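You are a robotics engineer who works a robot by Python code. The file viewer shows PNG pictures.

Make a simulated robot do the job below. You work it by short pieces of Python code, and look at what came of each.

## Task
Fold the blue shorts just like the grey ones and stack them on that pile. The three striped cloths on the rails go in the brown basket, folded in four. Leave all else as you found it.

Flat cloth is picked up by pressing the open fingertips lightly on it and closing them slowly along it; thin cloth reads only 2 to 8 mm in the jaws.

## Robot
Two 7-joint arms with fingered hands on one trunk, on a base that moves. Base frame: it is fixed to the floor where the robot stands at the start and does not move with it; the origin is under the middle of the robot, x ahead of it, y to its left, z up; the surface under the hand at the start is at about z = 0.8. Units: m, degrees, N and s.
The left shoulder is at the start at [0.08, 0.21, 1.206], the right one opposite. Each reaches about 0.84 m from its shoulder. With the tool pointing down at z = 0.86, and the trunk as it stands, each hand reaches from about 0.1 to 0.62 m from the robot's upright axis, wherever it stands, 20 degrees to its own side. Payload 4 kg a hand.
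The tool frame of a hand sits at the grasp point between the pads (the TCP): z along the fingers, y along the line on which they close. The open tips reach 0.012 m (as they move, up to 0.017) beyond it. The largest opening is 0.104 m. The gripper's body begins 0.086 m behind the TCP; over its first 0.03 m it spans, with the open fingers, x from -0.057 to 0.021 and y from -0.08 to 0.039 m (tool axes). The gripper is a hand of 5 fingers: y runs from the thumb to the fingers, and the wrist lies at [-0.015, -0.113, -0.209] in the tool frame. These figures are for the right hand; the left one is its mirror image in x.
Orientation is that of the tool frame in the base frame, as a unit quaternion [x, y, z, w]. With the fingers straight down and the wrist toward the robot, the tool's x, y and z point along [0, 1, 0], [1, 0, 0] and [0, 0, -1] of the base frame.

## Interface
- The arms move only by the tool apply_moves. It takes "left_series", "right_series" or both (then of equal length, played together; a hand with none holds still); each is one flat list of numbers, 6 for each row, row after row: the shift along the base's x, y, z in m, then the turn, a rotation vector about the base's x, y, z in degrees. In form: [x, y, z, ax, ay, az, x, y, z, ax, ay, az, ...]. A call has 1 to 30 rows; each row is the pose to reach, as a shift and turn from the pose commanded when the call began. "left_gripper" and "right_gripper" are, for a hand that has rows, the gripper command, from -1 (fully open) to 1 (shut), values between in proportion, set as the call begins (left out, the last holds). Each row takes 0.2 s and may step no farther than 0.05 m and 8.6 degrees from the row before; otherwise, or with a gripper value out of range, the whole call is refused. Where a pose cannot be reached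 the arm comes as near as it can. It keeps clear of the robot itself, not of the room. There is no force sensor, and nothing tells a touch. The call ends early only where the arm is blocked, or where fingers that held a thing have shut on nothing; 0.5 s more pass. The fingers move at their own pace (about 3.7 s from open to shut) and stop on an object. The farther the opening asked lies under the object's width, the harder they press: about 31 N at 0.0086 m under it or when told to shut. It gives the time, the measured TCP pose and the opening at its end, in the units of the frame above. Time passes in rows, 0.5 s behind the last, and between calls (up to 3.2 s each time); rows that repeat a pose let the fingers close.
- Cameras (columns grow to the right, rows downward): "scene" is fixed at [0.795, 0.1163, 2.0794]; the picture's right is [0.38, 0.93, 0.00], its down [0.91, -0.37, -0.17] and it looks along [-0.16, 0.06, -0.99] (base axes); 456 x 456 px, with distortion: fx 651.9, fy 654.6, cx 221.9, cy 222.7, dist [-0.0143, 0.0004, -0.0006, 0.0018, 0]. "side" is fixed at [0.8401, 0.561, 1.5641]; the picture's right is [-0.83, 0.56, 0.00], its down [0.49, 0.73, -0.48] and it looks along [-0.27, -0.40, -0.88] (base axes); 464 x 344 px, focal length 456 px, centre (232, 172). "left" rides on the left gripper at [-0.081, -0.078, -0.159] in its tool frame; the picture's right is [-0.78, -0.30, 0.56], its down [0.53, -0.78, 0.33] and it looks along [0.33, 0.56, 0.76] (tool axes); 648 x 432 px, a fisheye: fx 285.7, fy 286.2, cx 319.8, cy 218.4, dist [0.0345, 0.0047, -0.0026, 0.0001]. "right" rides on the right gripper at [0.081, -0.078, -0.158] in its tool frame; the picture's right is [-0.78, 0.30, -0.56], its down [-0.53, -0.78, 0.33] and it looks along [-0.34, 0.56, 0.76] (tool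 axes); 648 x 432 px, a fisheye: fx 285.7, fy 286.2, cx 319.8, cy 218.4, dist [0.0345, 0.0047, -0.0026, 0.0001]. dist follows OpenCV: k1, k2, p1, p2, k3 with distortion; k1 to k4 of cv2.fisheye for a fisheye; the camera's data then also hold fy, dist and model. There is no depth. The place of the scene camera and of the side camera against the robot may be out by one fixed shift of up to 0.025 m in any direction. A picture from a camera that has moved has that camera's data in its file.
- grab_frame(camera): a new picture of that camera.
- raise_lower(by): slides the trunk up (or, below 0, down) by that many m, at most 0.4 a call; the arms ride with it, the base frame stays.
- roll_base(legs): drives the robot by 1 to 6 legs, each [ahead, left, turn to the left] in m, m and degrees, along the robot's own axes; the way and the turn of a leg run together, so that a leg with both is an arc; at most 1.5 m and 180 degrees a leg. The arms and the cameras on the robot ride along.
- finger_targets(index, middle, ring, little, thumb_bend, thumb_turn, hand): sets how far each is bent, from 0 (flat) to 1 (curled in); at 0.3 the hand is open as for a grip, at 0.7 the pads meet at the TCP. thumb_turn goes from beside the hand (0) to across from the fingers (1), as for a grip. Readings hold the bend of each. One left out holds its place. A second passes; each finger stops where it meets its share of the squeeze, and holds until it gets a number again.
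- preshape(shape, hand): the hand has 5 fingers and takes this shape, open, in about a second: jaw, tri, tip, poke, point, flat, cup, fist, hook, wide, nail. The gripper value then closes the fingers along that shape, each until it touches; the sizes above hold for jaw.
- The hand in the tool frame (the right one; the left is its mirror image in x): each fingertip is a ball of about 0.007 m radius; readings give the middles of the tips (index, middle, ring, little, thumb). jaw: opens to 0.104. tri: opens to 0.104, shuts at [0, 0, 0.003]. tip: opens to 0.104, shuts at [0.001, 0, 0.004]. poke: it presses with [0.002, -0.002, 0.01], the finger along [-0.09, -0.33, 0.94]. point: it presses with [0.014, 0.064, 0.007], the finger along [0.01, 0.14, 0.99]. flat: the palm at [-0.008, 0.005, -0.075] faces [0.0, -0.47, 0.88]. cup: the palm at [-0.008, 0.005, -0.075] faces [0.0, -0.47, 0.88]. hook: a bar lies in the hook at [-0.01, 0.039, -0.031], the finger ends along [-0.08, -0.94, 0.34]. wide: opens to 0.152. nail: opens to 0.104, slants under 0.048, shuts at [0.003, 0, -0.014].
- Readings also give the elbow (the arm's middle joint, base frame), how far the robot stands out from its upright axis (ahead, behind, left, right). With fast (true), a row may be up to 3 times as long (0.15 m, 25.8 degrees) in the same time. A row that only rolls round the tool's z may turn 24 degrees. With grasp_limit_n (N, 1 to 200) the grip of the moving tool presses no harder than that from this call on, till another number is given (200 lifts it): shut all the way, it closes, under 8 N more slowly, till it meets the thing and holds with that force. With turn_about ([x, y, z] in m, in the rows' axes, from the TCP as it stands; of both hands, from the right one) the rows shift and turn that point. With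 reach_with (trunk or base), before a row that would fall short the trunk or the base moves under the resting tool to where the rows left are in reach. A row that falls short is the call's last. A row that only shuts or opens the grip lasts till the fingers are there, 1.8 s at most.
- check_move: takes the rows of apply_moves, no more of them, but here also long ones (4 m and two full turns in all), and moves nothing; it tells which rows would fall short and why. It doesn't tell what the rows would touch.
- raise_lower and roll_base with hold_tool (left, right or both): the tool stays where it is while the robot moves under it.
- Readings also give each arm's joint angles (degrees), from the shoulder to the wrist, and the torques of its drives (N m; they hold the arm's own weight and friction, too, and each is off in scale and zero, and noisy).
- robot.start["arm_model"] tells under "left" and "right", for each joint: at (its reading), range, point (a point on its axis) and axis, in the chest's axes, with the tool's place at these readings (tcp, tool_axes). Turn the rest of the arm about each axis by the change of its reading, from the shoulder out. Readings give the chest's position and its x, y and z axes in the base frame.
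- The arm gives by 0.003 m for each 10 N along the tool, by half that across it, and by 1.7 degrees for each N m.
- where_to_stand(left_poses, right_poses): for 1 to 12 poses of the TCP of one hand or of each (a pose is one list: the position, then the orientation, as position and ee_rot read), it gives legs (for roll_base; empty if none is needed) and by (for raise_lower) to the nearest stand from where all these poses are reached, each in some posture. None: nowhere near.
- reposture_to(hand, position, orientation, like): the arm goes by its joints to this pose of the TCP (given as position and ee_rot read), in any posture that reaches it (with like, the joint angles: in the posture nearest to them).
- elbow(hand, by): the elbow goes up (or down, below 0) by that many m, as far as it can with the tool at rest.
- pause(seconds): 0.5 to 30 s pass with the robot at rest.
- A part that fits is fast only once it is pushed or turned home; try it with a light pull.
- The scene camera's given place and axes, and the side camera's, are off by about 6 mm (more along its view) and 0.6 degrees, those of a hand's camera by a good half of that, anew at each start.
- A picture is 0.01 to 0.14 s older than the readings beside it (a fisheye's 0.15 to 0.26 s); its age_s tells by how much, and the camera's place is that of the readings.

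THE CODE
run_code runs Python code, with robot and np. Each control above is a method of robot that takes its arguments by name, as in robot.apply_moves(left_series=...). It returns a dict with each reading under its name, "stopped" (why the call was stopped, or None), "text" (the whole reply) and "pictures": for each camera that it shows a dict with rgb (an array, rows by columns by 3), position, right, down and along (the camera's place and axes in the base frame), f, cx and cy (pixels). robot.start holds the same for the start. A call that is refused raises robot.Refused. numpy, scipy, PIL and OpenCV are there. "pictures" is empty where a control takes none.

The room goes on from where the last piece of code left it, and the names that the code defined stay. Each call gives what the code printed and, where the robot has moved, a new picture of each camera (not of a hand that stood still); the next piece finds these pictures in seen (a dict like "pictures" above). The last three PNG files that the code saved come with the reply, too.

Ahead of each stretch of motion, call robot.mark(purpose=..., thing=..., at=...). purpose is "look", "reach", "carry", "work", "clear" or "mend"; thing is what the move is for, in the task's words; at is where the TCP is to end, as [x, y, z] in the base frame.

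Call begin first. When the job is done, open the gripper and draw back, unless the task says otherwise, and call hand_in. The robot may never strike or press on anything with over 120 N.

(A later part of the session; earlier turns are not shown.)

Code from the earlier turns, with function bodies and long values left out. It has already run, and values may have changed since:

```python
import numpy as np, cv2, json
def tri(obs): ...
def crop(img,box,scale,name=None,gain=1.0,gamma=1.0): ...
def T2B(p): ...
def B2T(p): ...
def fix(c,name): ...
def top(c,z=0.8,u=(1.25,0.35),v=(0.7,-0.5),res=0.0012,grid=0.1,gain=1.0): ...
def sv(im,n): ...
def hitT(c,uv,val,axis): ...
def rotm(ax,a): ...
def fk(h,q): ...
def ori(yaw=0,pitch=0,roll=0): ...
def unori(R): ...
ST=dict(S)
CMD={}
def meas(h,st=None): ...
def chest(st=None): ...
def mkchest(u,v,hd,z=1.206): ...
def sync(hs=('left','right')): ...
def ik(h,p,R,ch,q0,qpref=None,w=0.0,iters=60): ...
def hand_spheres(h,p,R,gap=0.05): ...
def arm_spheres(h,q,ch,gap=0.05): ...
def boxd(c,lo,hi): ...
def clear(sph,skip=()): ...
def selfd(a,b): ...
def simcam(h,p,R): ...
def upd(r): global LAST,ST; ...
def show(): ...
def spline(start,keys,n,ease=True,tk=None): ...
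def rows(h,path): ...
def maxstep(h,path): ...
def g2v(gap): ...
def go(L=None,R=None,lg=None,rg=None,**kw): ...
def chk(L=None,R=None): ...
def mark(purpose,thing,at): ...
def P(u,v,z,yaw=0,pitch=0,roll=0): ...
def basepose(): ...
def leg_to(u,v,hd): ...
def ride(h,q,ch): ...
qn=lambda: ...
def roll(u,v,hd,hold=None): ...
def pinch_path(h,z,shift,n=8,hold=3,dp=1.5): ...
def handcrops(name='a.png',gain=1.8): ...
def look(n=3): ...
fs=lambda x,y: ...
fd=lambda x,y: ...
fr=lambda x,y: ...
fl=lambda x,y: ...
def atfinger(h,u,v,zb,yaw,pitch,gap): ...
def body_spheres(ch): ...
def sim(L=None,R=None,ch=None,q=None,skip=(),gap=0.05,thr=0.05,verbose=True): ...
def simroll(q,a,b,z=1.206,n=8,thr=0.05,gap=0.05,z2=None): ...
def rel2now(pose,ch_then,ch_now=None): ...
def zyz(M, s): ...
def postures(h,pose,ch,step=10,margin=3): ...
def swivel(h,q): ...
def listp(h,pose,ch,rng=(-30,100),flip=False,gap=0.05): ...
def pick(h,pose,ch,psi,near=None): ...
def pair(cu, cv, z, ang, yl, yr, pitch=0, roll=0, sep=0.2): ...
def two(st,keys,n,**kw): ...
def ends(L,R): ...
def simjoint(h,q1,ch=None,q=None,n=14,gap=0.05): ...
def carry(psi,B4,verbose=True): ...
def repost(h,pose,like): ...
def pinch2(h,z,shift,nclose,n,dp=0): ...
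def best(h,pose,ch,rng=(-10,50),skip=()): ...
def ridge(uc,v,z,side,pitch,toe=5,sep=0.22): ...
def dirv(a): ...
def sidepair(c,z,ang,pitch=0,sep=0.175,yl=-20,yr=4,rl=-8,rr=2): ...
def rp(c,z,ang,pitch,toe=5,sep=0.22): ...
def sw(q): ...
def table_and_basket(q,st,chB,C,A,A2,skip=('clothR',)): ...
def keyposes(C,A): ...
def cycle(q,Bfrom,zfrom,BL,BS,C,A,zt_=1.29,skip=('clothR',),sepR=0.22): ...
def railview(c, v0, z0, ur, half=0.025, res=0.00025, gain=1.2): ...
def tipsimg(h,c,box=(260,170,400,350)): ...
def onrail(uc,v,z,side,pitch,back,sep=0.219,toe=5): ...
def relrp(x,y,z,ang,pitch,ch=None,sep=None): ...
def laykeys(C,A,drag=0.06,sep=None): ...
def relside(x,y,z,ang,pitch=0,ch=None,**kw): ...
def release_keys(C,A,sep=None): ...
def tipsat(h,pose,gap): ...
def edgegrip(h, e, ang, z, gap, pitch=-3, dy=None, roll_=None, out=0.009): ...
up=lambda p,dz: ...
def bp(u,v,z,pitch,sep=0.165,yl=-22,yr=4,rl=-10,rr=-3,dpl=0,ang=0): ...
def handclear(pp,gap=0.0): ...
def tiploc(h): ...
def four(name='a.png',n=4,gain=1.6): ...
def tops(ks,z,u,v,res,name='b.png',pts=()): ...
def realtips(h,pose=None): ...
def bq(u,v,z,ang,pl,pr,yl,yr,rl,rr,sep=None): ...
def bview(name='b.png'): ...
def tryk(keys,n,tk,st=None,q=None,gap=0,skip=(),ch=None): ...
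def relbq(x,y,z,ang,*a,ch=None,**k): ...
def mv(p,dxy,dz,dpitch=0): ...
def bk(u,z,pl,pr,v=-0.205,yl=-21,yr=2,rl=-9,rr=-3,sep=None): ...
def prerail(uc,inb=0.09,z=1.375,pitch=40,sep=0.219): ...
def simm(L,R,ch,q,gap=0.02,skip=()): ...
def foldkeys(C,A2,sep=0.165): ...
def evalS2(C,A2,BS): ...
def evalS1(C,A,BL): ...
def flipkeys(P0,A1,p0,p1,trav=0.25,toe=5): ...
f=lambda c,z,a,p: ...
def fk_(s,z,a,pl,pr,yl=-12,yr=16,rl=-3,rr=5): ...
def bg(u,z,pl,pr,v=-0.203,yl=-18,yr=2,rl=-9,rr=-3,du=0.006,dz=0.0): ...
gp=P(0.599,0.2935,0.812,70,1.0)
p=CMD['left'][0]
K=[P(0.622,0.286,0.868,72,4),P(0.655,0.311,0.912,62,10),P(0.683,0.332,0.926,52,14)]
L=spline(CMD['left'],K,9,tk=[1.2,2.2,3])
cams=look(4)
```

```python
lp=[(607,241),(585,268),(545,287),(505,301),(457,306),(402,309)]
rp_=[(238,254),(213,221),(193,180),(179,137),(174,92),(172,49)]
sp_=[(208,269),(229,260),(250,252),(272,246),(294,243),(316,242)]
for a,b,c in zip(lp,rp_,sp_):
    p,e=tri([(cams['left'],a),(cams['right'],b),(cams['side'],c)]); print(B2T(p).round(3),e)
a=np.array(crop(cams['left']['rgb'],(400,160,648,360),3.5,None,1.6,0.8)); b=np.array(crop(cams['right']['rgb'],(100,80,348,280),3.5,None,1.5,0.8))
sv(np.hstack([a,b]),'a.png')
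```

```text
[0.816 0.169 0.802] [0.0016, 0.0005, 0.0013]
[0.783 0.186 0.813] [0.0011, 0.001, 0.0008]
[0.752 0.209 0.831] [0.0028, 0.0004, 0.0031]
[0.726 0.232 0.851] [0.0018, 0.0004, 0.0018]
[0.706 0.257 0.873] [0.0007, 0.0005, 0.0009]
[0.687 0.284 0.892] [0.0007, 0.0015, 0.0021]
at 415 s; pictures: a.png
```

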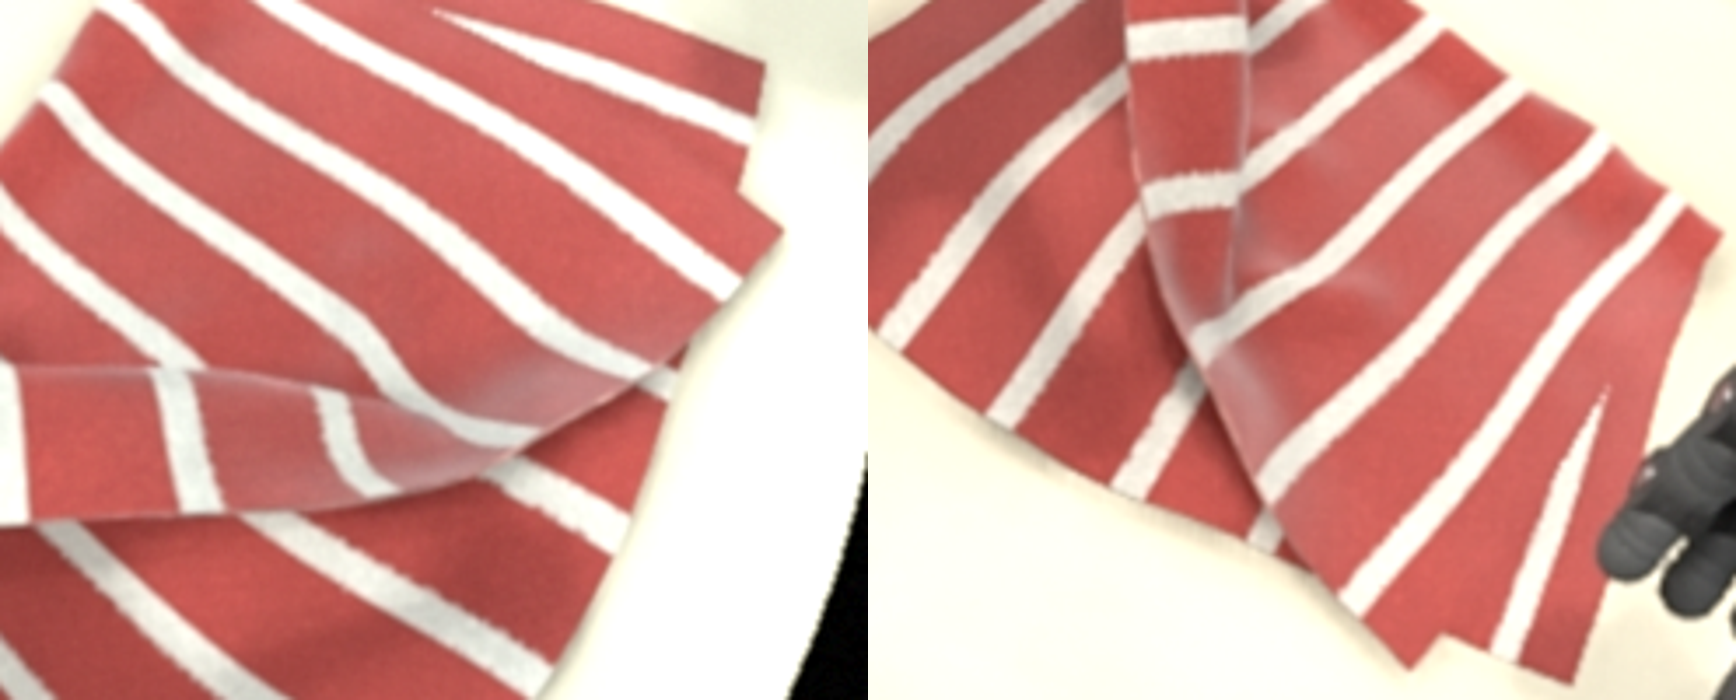

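```python
L=spline(CMD['left'],[P(0.699,0.362,0.953,50,16)],6)
R=spline(CMD['right'],[P(0.79,0.135,0.875,55,14)],6)
print(maxstep('left',L),maxstep('right',R)); sim(L,R,gap=0.03)
mark('mend','red striped cloth',R[-1][0])
go(L,R); show(); print(ST['left_fingertips'])
cams=look(4)
sv(np.hstack([np.array(crop(cams['side']['rgb'],(160,124,420,344),3.5,None,1.3,0.8)),np.array(crop(cams['scene']['rgb'],(230,100,450,320),3.5,None,1.3,0.8))]),'a.png')
```

```text
(np.float64(0.0108), np.float64(0.7)) (np.float64(0.0151), np.float64(5.9))
ikerr {'left': 0, 'right': 0} j6 {'left': 70, 'right': 81} self (0.078, 'cam', 'cam', 1) body (0.101, 'elbow', 'col', 'right', 5)
  near {}
   left [-28.  20.  -2.  90. -33. -69.  41.] elbow [0.31  0.197 1.001]
   right [-22.  -5.  27. 102.  22. -50. -26.] elbow [ 0.47  -0.177  0.992]
left p [0.6987 0.3625 0.9523] ypr [50.  16.1 -0. ] err [-0.0003  0.0005 -0.0007] gap 0.0 elbow [0.308 0.197 1.   ] q [-28.2, 19.6, -2.0, 90.7, -33.0, -68.7, 40.7]
right p [0.7905 0.136  0.8741] ypr [55.  13.8 -0.1] err [ 0.0005  0.001  -0.0009] gap 0.0302 elbow [ 0.469 -0.175  0.992] q [-21.0, -4.9, 26.0, 101.9, 22.0, -50.1, -25.9]
chest [ 0.303 -0.031  1.289] hd 40.0 t 417.5 out [0.59, 0.27, 0.3, 0.29]
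[[-0.007, 0.0045, 0.0035], [0.0129, 0.001, 0.003], [0.0273, 0.0003, 0.001], [0.0433, 0.0008, -0.0115], [0.0006, -0.0052, 0.0029]]
at 419 s; pictures: scene, right, left, side, a.png
```

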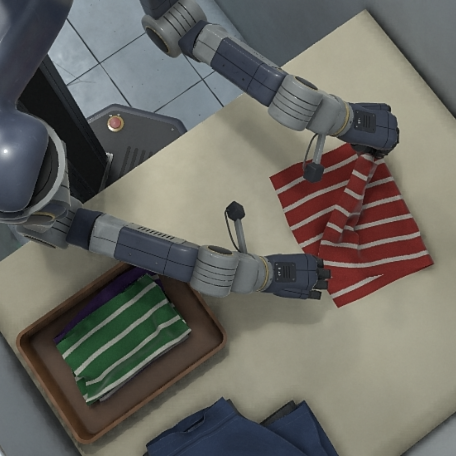

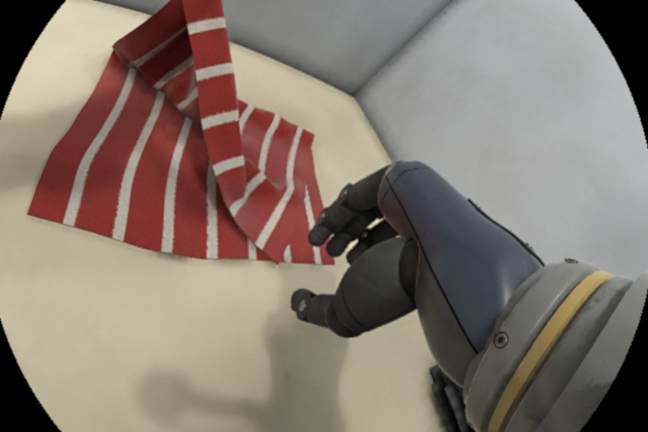

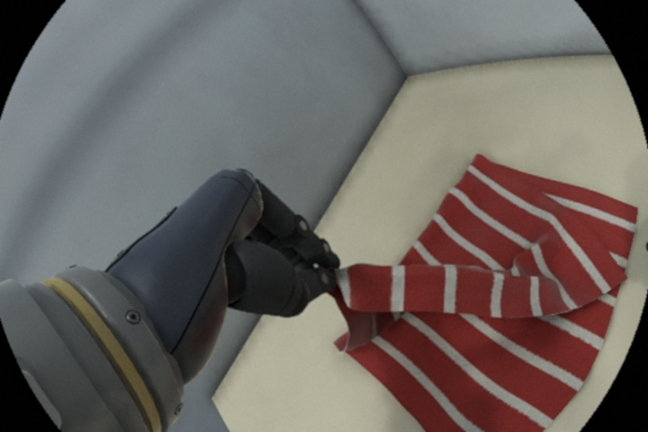

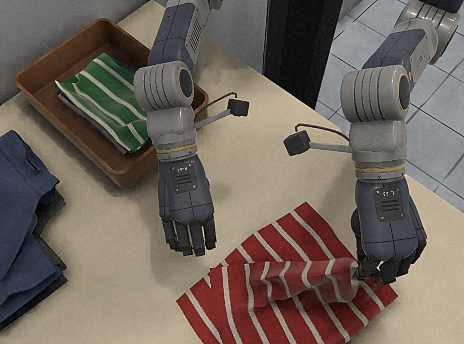

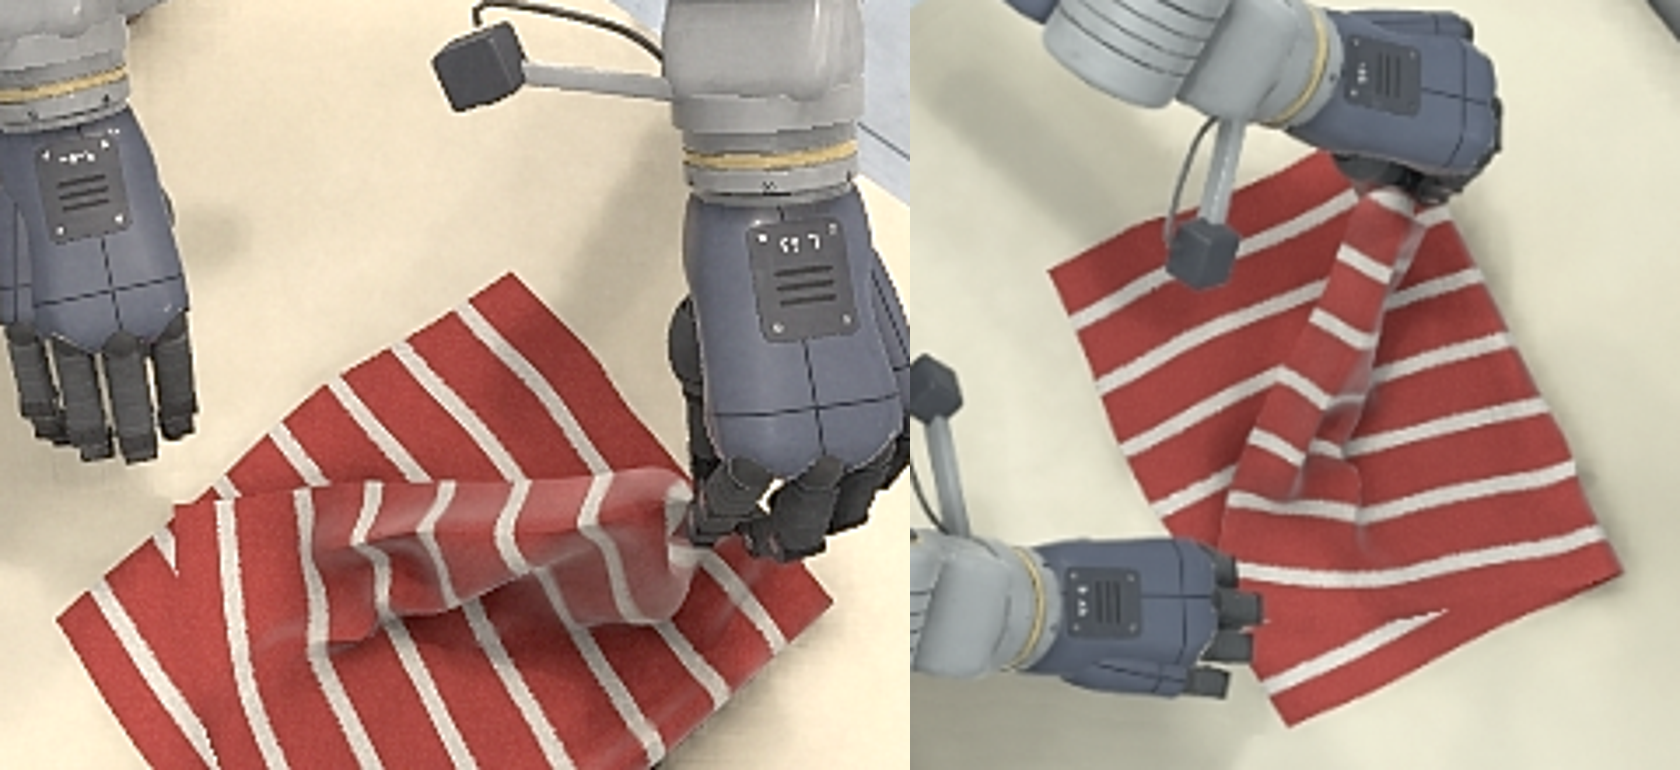

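```python
lp=[(626,276),(606,291),(573,308),(537,316),(495,317),(449,313)]
rp_=[(280,262),(259,244),(233,211),(214,170),(202,124),(196,75)]
sp_=[(209.5,268),(224,267),(246,264),(267,262),(288,261),(309,261)]
for a,b,c in zip(lp,rp_,sp_):
    p,e=tri([(cams['left'],a),(cams['right'],b),(cams['side'],c)]); print(B2T(p).round(3),e)
a=np.array(crop(cams['left']['rgb'],(450,170,648,370),4,None,1.6,0.8)); b=np.array(crop(cams['right']['rgb'],(150,100,348,300),4,None,1.5,0.8))
sv(np.hstack([a,b]),'a.png')
tops(['scene','side','left','right'],0.804,(0.95,0.52),(0.48,0.08),0.0009)
```

```text
[0.814 0.172 0.805] [0.0028, 0.0011, 0.0022]
[0.795 0.189 0.807] [0.0024, 0.0012, 0.0025]
[0.769 0.215 0.819] [0.0024, 0.0011, 0.0024]
[0.748 0.241 0.838] [0.0019, 0.001, 0.0024]
[0.731 0.268 0.862] [0.0018, 0.0006, 0.0023]
[0.717 0.295 0.888] [0.0014, 0.0012, 0.0025]
at 419 s; pictures: a.png, b.png
```

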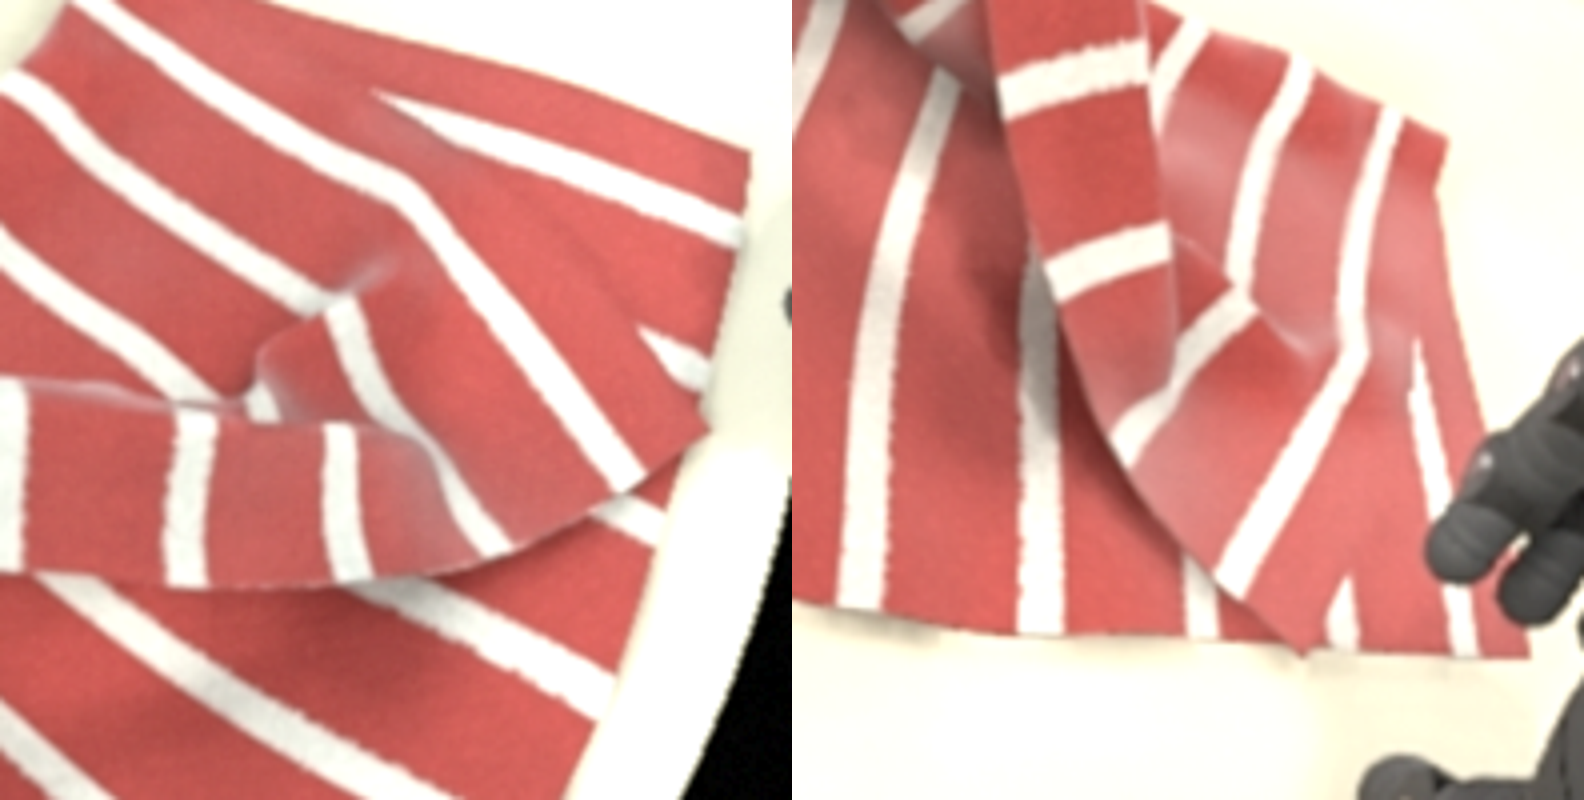

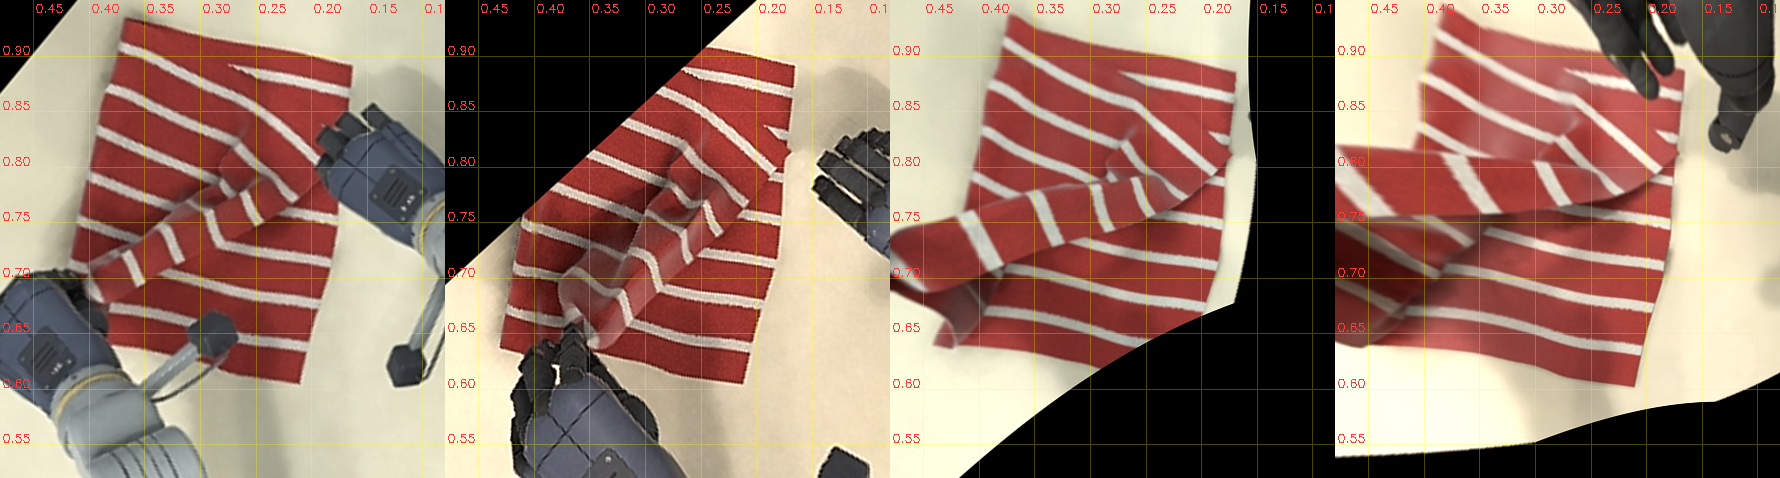

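```python
def thumbat(h,c,ypr,gap):
    R=ori(*ypr); T=tipsat(h,(np.zeros(3),R),gap); return np.array(c,float)-T[4],R
n_=np.r_[dirv(43),0]
E25=np.array([0.757,0.229,0]); E16=np.array([0.779,0.205,0]); Z=np.array([0,0,1.])
ypr=(47,38,0); G=0.044
W1=thumbat('right',E25-0.032*n_+0.818*Z,ypr,G); W2=thumbat('right',E25+0.014*n_+0.813*Z,ypr,G); W3=thumbat('right',E16+0.019*n_+0.8125*Z,(48,38,0),G)
print(W1[0].round(3),tipsat('right',W2,G).round(3),tipsat('right',W3,G).round(3))
R=spline(CMD['right'],[W1,W2],11,tk=[2,3]); print(maxstep('right',R)); q=sim(None,R,gap=G); chk(None,R)
sim(None,spline(W2,[W3],4),q=q,gap=G);
```

```text
[0.748 0.223 0.839] [[0.795 0.277 0.849]
 [0.807 0.265 0.849]
 [0.818 0.253 0.852]
 [0.824 0.237 0.864]
 [0.767 0.239 0.813]] [[0.82  0.257 0.848]
 [0.833 0.246 0.848]
 [0.843 0.234 0.852]
 [0.849 0.218 0.863]
 [0.793 0.218 0.812]]
(np.float64(0.0201), np.float64(5.5))
ikerr {'left': 0, 'right': 0} j6 {'left': 0, 'right': 46} self (0.096, 'cam', 'cam', 0) body (0.028, 'elbow', 'col', 'right', 6)
  near {('right', 'bN'): (0.038, 'fore', 8), ('right', 'bL'): (0.038, 'fore', 8)}
   left [-28.  20.  -2.  91. -33. -69.  41.] elbow [0.308 0.196 1.   ]
   right [ 76. -11. -78.  75. -52.   2.  40.] elbow [ 0.436 -0.122  0.996]
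check: every row is in reach
ikerr {'left': 0, 'right': 0.0002} j6 {'left': 0, 'right': 1} self (0.11, 'tip', 'knuck', 0) body (0.071, 'elbow', 'col', 'right', 0)
  near {('right', 'bN'): (0.025, 'fore', 3), ('right', 'bL'): (0.024, 'fore', 3)}
   left [-28.  20.  -2.  91. -33. -69.  41.] elbow [0.308 0.196 1.   ]
   right [ 57.  -2. -63.  75. -50.   1.  48.] elbow [ 0.472 -0.154  0.99 ]
at 422 s; pictures: scene, side
```

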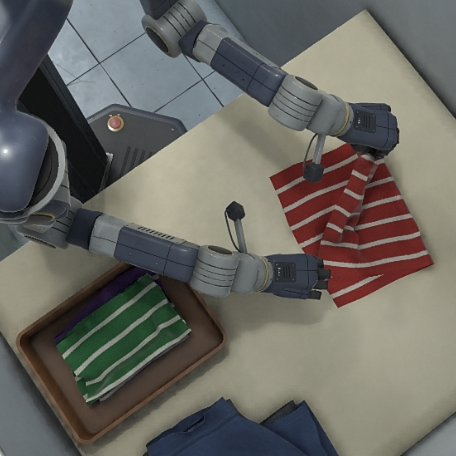

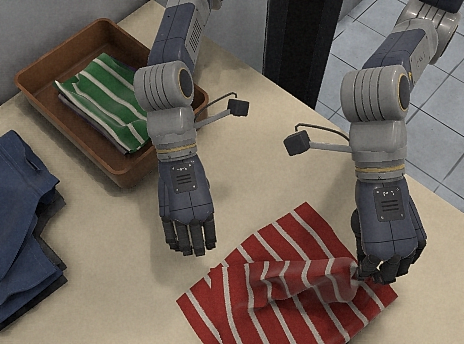

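```python
for yw in (55,62,70):
  for pt in (22,28,34):
    ypr=(yw,pt,0)
    W1=thumbat('right',E25-0.032*n_+0.818*Z,ypr,G); W2=thumbat('right',E25+0.014*n_+0.813*Z,ypr,G); W3=thumbat('right',E16+0.019*n_+0.8125*Z,ypr,G)
    R=spline(CMD['right'],[W1,W2,W3],12,tk=[2,3,4]); q,m=simm([CMD['left']]*12,R,chest(),qn(),G)
    print(ypr,m,q['right'].round(),tipsat('right',W2,G)[0].round(3))
# heights of the tent behind the edge
for a,b,c in [((536,244),(263,174),(250,309)),((551,218),(290,188),(228,313))]:
    p,e=tri([(cams['left'],a),(cams['right'],b)]); print(B2T(p).round(3),e)
```

```text
(55, 22, 0) {'ik': 0, 'j6': 68, 'self': 0.071, 'body': 0.1, 'obs': (0.055, 'r:bL:fore'), 'j4': 77, 'jl': 45} [-20.   6.  15.  78.  19. -27. -24.] [0.794 0.287 0.834]
(55, 28, 0) {'ik': 0, 'j6': 68, 'self': 0.093, 'body': 0.1, 'obs': (0.045, 'r:bL:fore'), 'j4': 77, 'jl': 45} [-18.   3.  13.  78.  30. -19. -34.] [0.792 0.285 0.84 ]
(55, 34, 0) {'ik': 0, 'j6': 68, 'self': 0.098, 'body': 0.099, 'obs': (0.03, 'r:bL:fore'), 'j4': 75, 'jl': 45} [-19.   1.  15.  76.  56. -12. -60.] [0.791 0.283 0.845]
(62, 22, 0) {'ik': 0, 'j6': 68, 'self': 0.079, 'body': 0.1, 'obs': (0.055, 'r:bL:fore'), 'j4': 76, 'jl': 45} [-21.   8.  21.  77.  34. -32. -44.] [0.788 0.29  0.834]
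(62, 28, 0) {'ik': 0, 'j6': 68, 'self': 0.097, 'body': 0.1, 'obs': (0.044, 'r:bL:fore'), 'j4': 75, 'jl': 45} [-24.   5.  24.  76.  48. -27. -57.] [0.787 0.288 0.84 ]
(62, 34, 0) {'ik': 0, 'j6': 68, 'self': 0.099, 'body': 0.099, 'obs': (0.03, 'r:bL:fore'), 'j4': 74, 'jl': 45} [-37.   3.  38.  75.  69. -23. -78.] [0.785 0.285 0.845]
(70, 22, 0) {'ik': 0, 'j6': 68, 'self': 0.088, 'body': 0.1, 'obs': (0.055, 'r:bL:fore'), 'j4': 74, 'jl': 45} [-20.  10.  25.  75.  44. -41. -60.] [0.78  0.292 0.834]
(70, 28, 0) {'ik': 0, 'j6': 68, 'self': 0.096, 'body': 0.1, 'obs': (0.044, 'r:bL:fore'), 'j4': 73, 'jl': 45} [-22.   8.  29.  74.  57. -37. -71.] [0.78 0.29 0.84]
(70, 34, 0) {'ik': 0, 'j6': 68, 'self': 0.097, 'body': 0.099, 'obs': (0.03, 'r:bL:fore'), 'j4': 72, 'jl': 45} [-26.   6.  33.  72.  72. -36. -86.] [0.779 0.287 0.845]
[0.816 0.266 0.817] [0.0007, 0.0007]
[0.853 0.259 0.81 ] [0.0006, 0.0006]
at 422 s; pictures: none, as the robot has not moved
```

```python
ypr=(56,27,0); E22=np.array([0.764,0.221,0])
W1=thumbat('right',E22-0.03*n_+0.818*Z,ypr,G); W2=thumbat('right',E22+0.010*n_+0.8125*Z,ypr,G)
R=spline(CMD['right'],[W1,W2],11,tk=[2,3]); print(maxstep('right',R)); q=sim(None,R,gap=G)
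mark('mend','red striped cloth',W2[0])
go(None,R,None,G); show(); print(realtips('right').round(4))
cams=look(4)
a=np.array(crop(cams['left']['rgb'],(450,170,648,370),4,None,1.6,0.8)); b=np.array(crop(cams['right']['rgb'],(200,170,398,370),4,None,1.5,0.8))
sv(np.hstack([a,b]),'a.png')
```

```text
(np.float64(0.0198), np.float64(2.8))
ikerr {'left': 0, 'right': 0} j6 {'left': 0, 'right': 47} self (0.095, 'cam', 'cam', 0) body (0.1, 'elbow', 'col', 'right', 0)
  near {('right', 'bN'): (0.046, 'fore', 6), ('right', 'bL'): (0.046, 'fore', 6)}
   left [-28.  20.  -2.  91. -33. -69.  41.] elbow [0.308 0.196 1.   ]
   right [-25.   2.  17.  79.  20. -19. -23.] elbow [ 0.49  -0.147  0.989]
left p [0.6987 0.3627 0.9522] ypr [50.  16.1 -0. ] err [-0.0003  0.0007 -0.0008] gap 0.0 elbow [0.307 0.197 1.   ] q [-28.2, 19.6, -2.0, 90.7, -33.0, -68.7, 40.7]
right p [0.7862 0.25   0.8283] ypr [56.2 26.8  0.2] err [ 0.0007  0.0011 -0.0005] gap 0.041 elbow [ 0.489 -0.146  0.989] q [-24.7, 2.2, 16.5, 79.5, 21.4, -19.2, -24.4]
chest [ 0.303 -0.031  1.289] hd 40.0 t 424.5 out [0.6, 0.27, 0.3, 0.3]
[[0.7971 0.2762 0.8381]
 [0.8108 0.2671 0.8378]
 [0.824  0.2568 0.8424]
 [0.834  0.244  0.8527]
 [0.772  0.2286 0.8123]]
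at 426 s; pictures: scene, right, side, a.png
```

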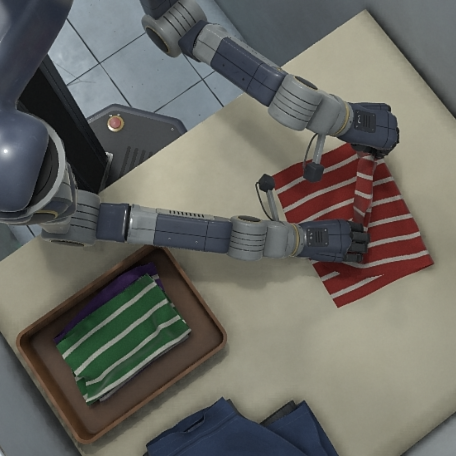

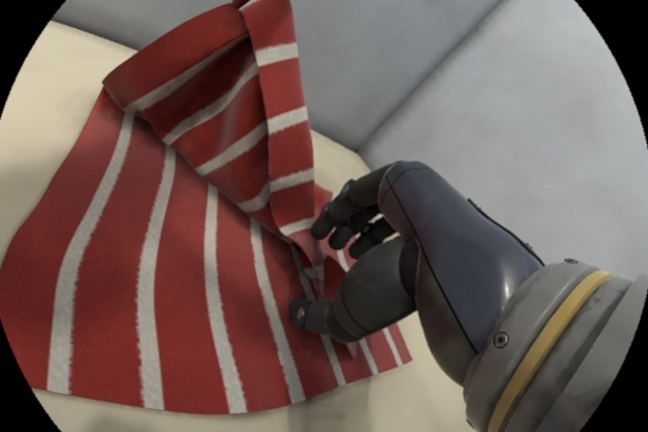

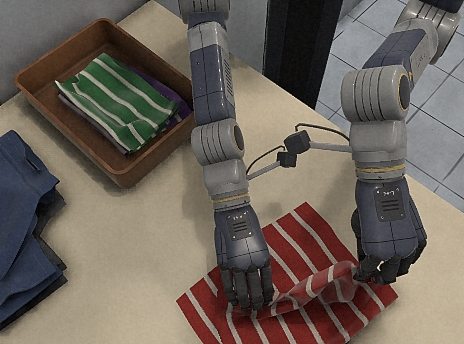

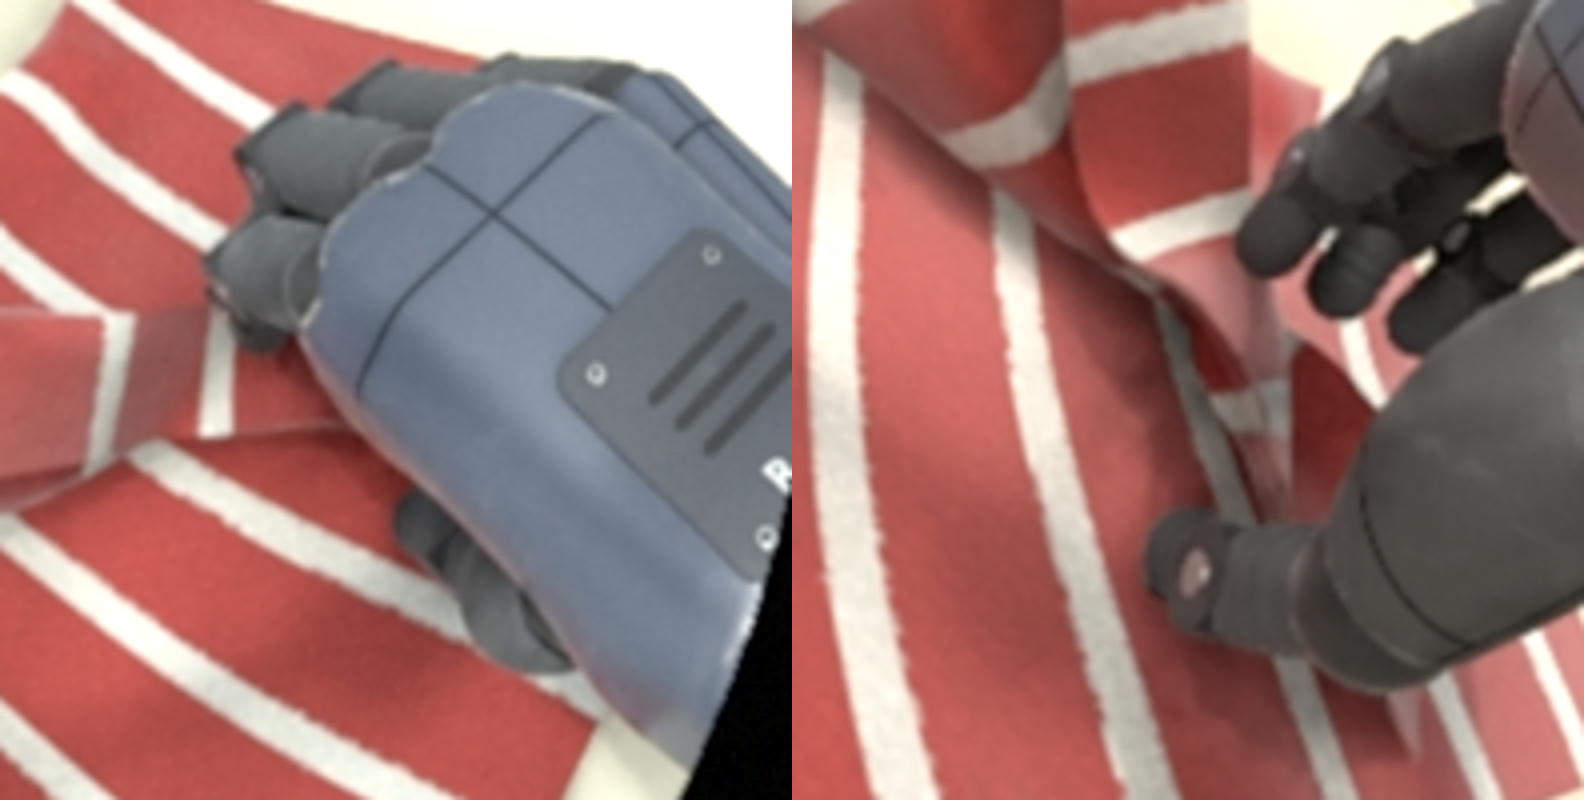

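```python
for a,b in [((473,288),(270,187)),((504,279),(281,231)),((480,249),(314,175)),((506,248),(314,220))]:
    p,e=tri([(cams['left'],a),(cams['right'],b)]); print(B2T(p).round(3),e)
for z in (0.808,0.815,0.822,0.83):
    print(z,'s2 edge',hitT(cams['right'],(305,271),z,2).round(3),'s2 ridge',hitT(cams['right'],(323,268),z,2).round(3),'left',hitT(cams['left'],(533,277),z,2).round(3),'corner',hitT(cams['right'],(355,359),z,2).round(3))
cams=look(8)
a=np.array(crop(cams['side']['rgb'],(200,244,330,344),7,None,1.4,0.8)); b=np.array(crop(cams['right']['rgb'],(260,210,390,370),700/160,None,2.0,0.75))
sv(np.hstack([a,b]),'a.png')
```

```text
[0.749 0.299 0.85 ] [0.0009, 0.0009]
[0.771 0.284 0.827] [0.0009, 0.0009]
[0.777 0.301 0.868] [0.0001, 0.0001]
[0.796 0.288 0.84 ] [0.0002, 0.0002]
0.808 s2 edge [0.8   0.264 0.808] s2 ridge [0.823 0.267 0.808] left [0.788 0.261 0.808] corner [0.806 0.188 0.808]
0.815 s2 edge [0.791 0.259 0.815] s2 ridge [0.813 0.262 0.815] left [0.785 0.26  0.815] corner [0.797 0.188 0.815]
0.822 s2 edge [0.782 0.254 0.822] s2 ridge [0.803 0.257 0.822] left [0.783 0.259 0.822] corner [0.787 0.187 0.822]
0.83 s2 edge [0.772 0.249 0.83 ] s2 ridge [0.791 0.251 0.83 ] left [0.78  0.257 0.83 ] corner [0.777 0.187 0.83 ]
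at 429 s; pictures: a.png
```

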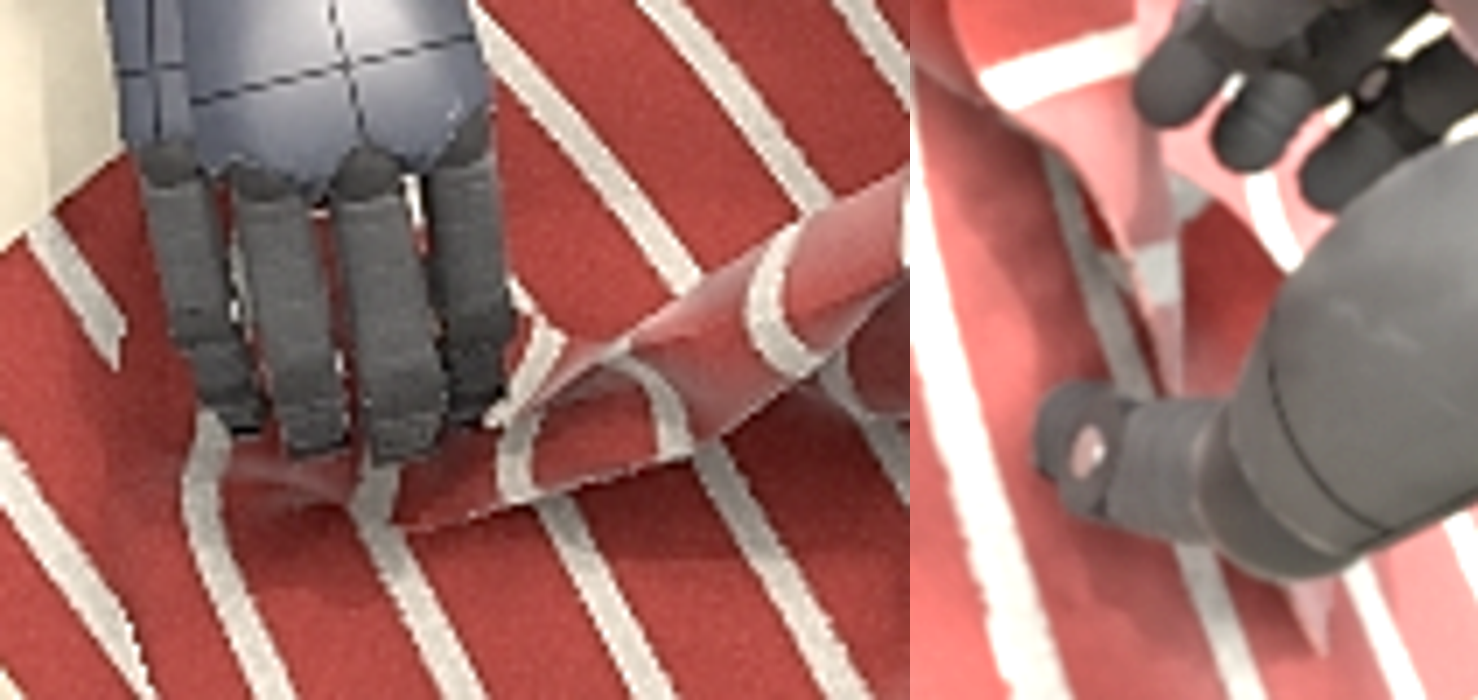

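```python
K=[P(0.800,0.246,0.831,44,24),P(0.802,0.248,0.8195,38,8)]
R=spline(CMD['right'],K,6,tk=[1,2]); print(maxstep('right',R)); q=sim(None,R,gap=G)
print(tipsat('right',K[0],0.041).round(3),tipsat('right',K[1],0.041).round(3))
mark('mend','red striped cloth',K[-1][0])
go(None,R); show(); print(realtips('right').round(4))
cams=look(6)
a=np.array(crop(cams['left']['rgb'],(450,170,648,370),4,None,1.6,0.8)); b=np.array(crop(cams['right']['rgb'],(240,190,400,350),5,None,2.0,0.75))
sv(np.hstack([a,b]),'a.png')
```

```text
(np.float64(0.0062), np.float64(8.5))
ikerr {'left': 0, 'right': 0} j6 {'left': 0, 'right': 45} self (0.015, 'cam', 'wrist', 5) body (0.118, 'elbow', 'col', 'right', 0)
  near {}
   left [-28.  20.  -2.  91. -33. -69.  41.] elbow [0.308 0.197 1.   ]
   right [-31.  15.  20.  75. -18. -46.  19.] elbow [ 0.511 -0.085  0.994]
[[0.815 0.269 0.839]
 [0.827 0.257 0.839]
 [0.837 0.245 0.843]
 [0.844 0.231 0.856]
 [0.782 0.229 0.817]] [[0.82  0.27  0.819]
 [0.831 0.256 0.819]
 [0.841 0.244 0.823]
 [0.849 0.232 0.837]
 [0.78  0.231 0.813]]
left p [0.6986 0.3626 0.9524] ypr [49.9 16.  -0.1] err [-0.0004  0.0006 -0.0006] gap 0.0 elbow [0.307 0.197 1.   ] q [-28.2, 19.6, -2.0, 90.8, -33.0, -68.7, 40.6]
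right p [0.8021 0.2489 0.8197] ypr [38.1  7.8 -0.2] err [0.0001 0.0009 0.0002] gap 0.0413 elbow [ 0.506 -0.082  0.995] q [-33.9, 15.0, 23.9, 75.8, -18.6, -45.9, 17.7]
chest [ 0.303 -0.03   1.289] hd 40.0 t 430.8 out [0.62, 0.27, 0.3, 0.3]
[[0.8219 0.2715 0.8199]
 [0.8328 0.2585 0.8199]
 [0.8426 0.2455 0.8245]
 [0.8509 0.2325 0.8361]
 [0.779  0.2306 0.8129]]
at 432 s; pictures: scene, right, side, a.png
```

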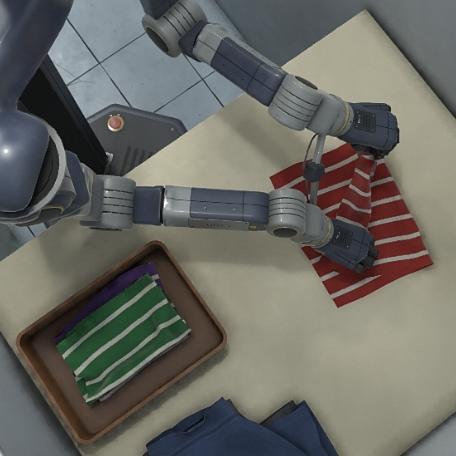

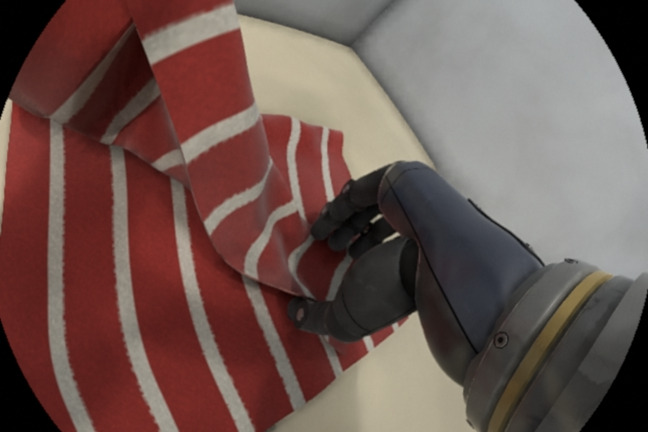

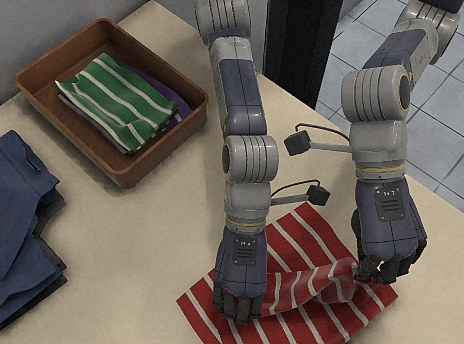

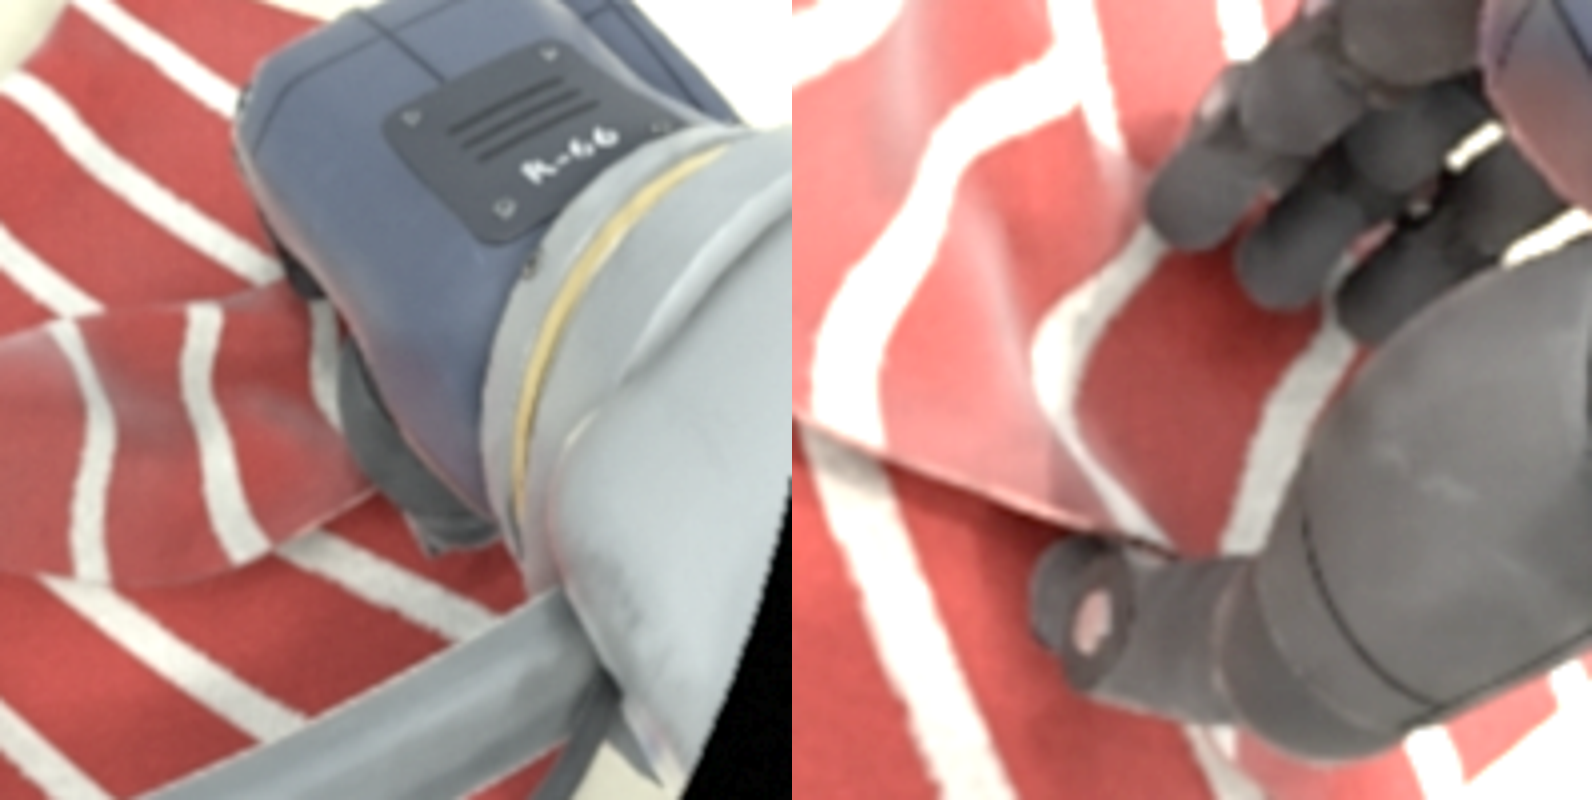

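```python
R=spline(CMD['right'],[P(0.803,0.247,0.8155,39,0.5)],3)
mark('mend','red striped cloth',R[-1][0])
go(None,R); print(realtips('right').round(4))
R=pinch2('right',0.816,-0.018,7,9,dp=0)
go(None,R,None,0); show(); print(ST['right_fingertips'])
cams=look(6)
a=np.array(crop(cams['left']['rgb'],(450,170,648,370),4,None,1.6,0.8)); b=np.array(crop(cams['right']['rgb'],(240,190,400,350),5,None,2.0,0.75))
sv(np.hstack([a,b]),'a.png')
```

```text
[[0.8223 0.2714 0.8117]
 [0.8321 0.2579 0.812 ]
 [0.844  0.2463 0.8162]
 [0.8538 0.2344 0.8279]
 [0.78   0.2293 0.8124]]
left p [0.6987 0.3628 0.9521] ypr [49.9 16.  -0.1] err [-0.0003  0.0008 -0.0009] gap 0.0 elbow [0.307 0.197 1.   ] q [-28.2, 19.6, -2.0, 90.8, -33.0, -68.7, 40.6]
right p [0.8172 0.2591 0.8161] ypr [39.4  0.4 -0.1] err [0.0002 0.0008 0.0001] gap 0.0 elbow [ 0.527 -0.042  1.007] q [-29.0, 23.6, 24.2, 68.1, -15.2, -52.6, 9.2]
chest [ 0.304 -0.03   1.289] hd 40.0 t 435.8 out [0.63, 0.27, 0.3, 0.3]
[[0.0068, 0.0043, 0.0051], [-0.0117, 0.0043, 0.0046], [-0.0281, 0.0001, 0.0006], [-0.042, 0.0004, -0.0115], [0.0002, -0.009, 0.0036]]
at 438 s; pictures: scene, right, side, a.png
```

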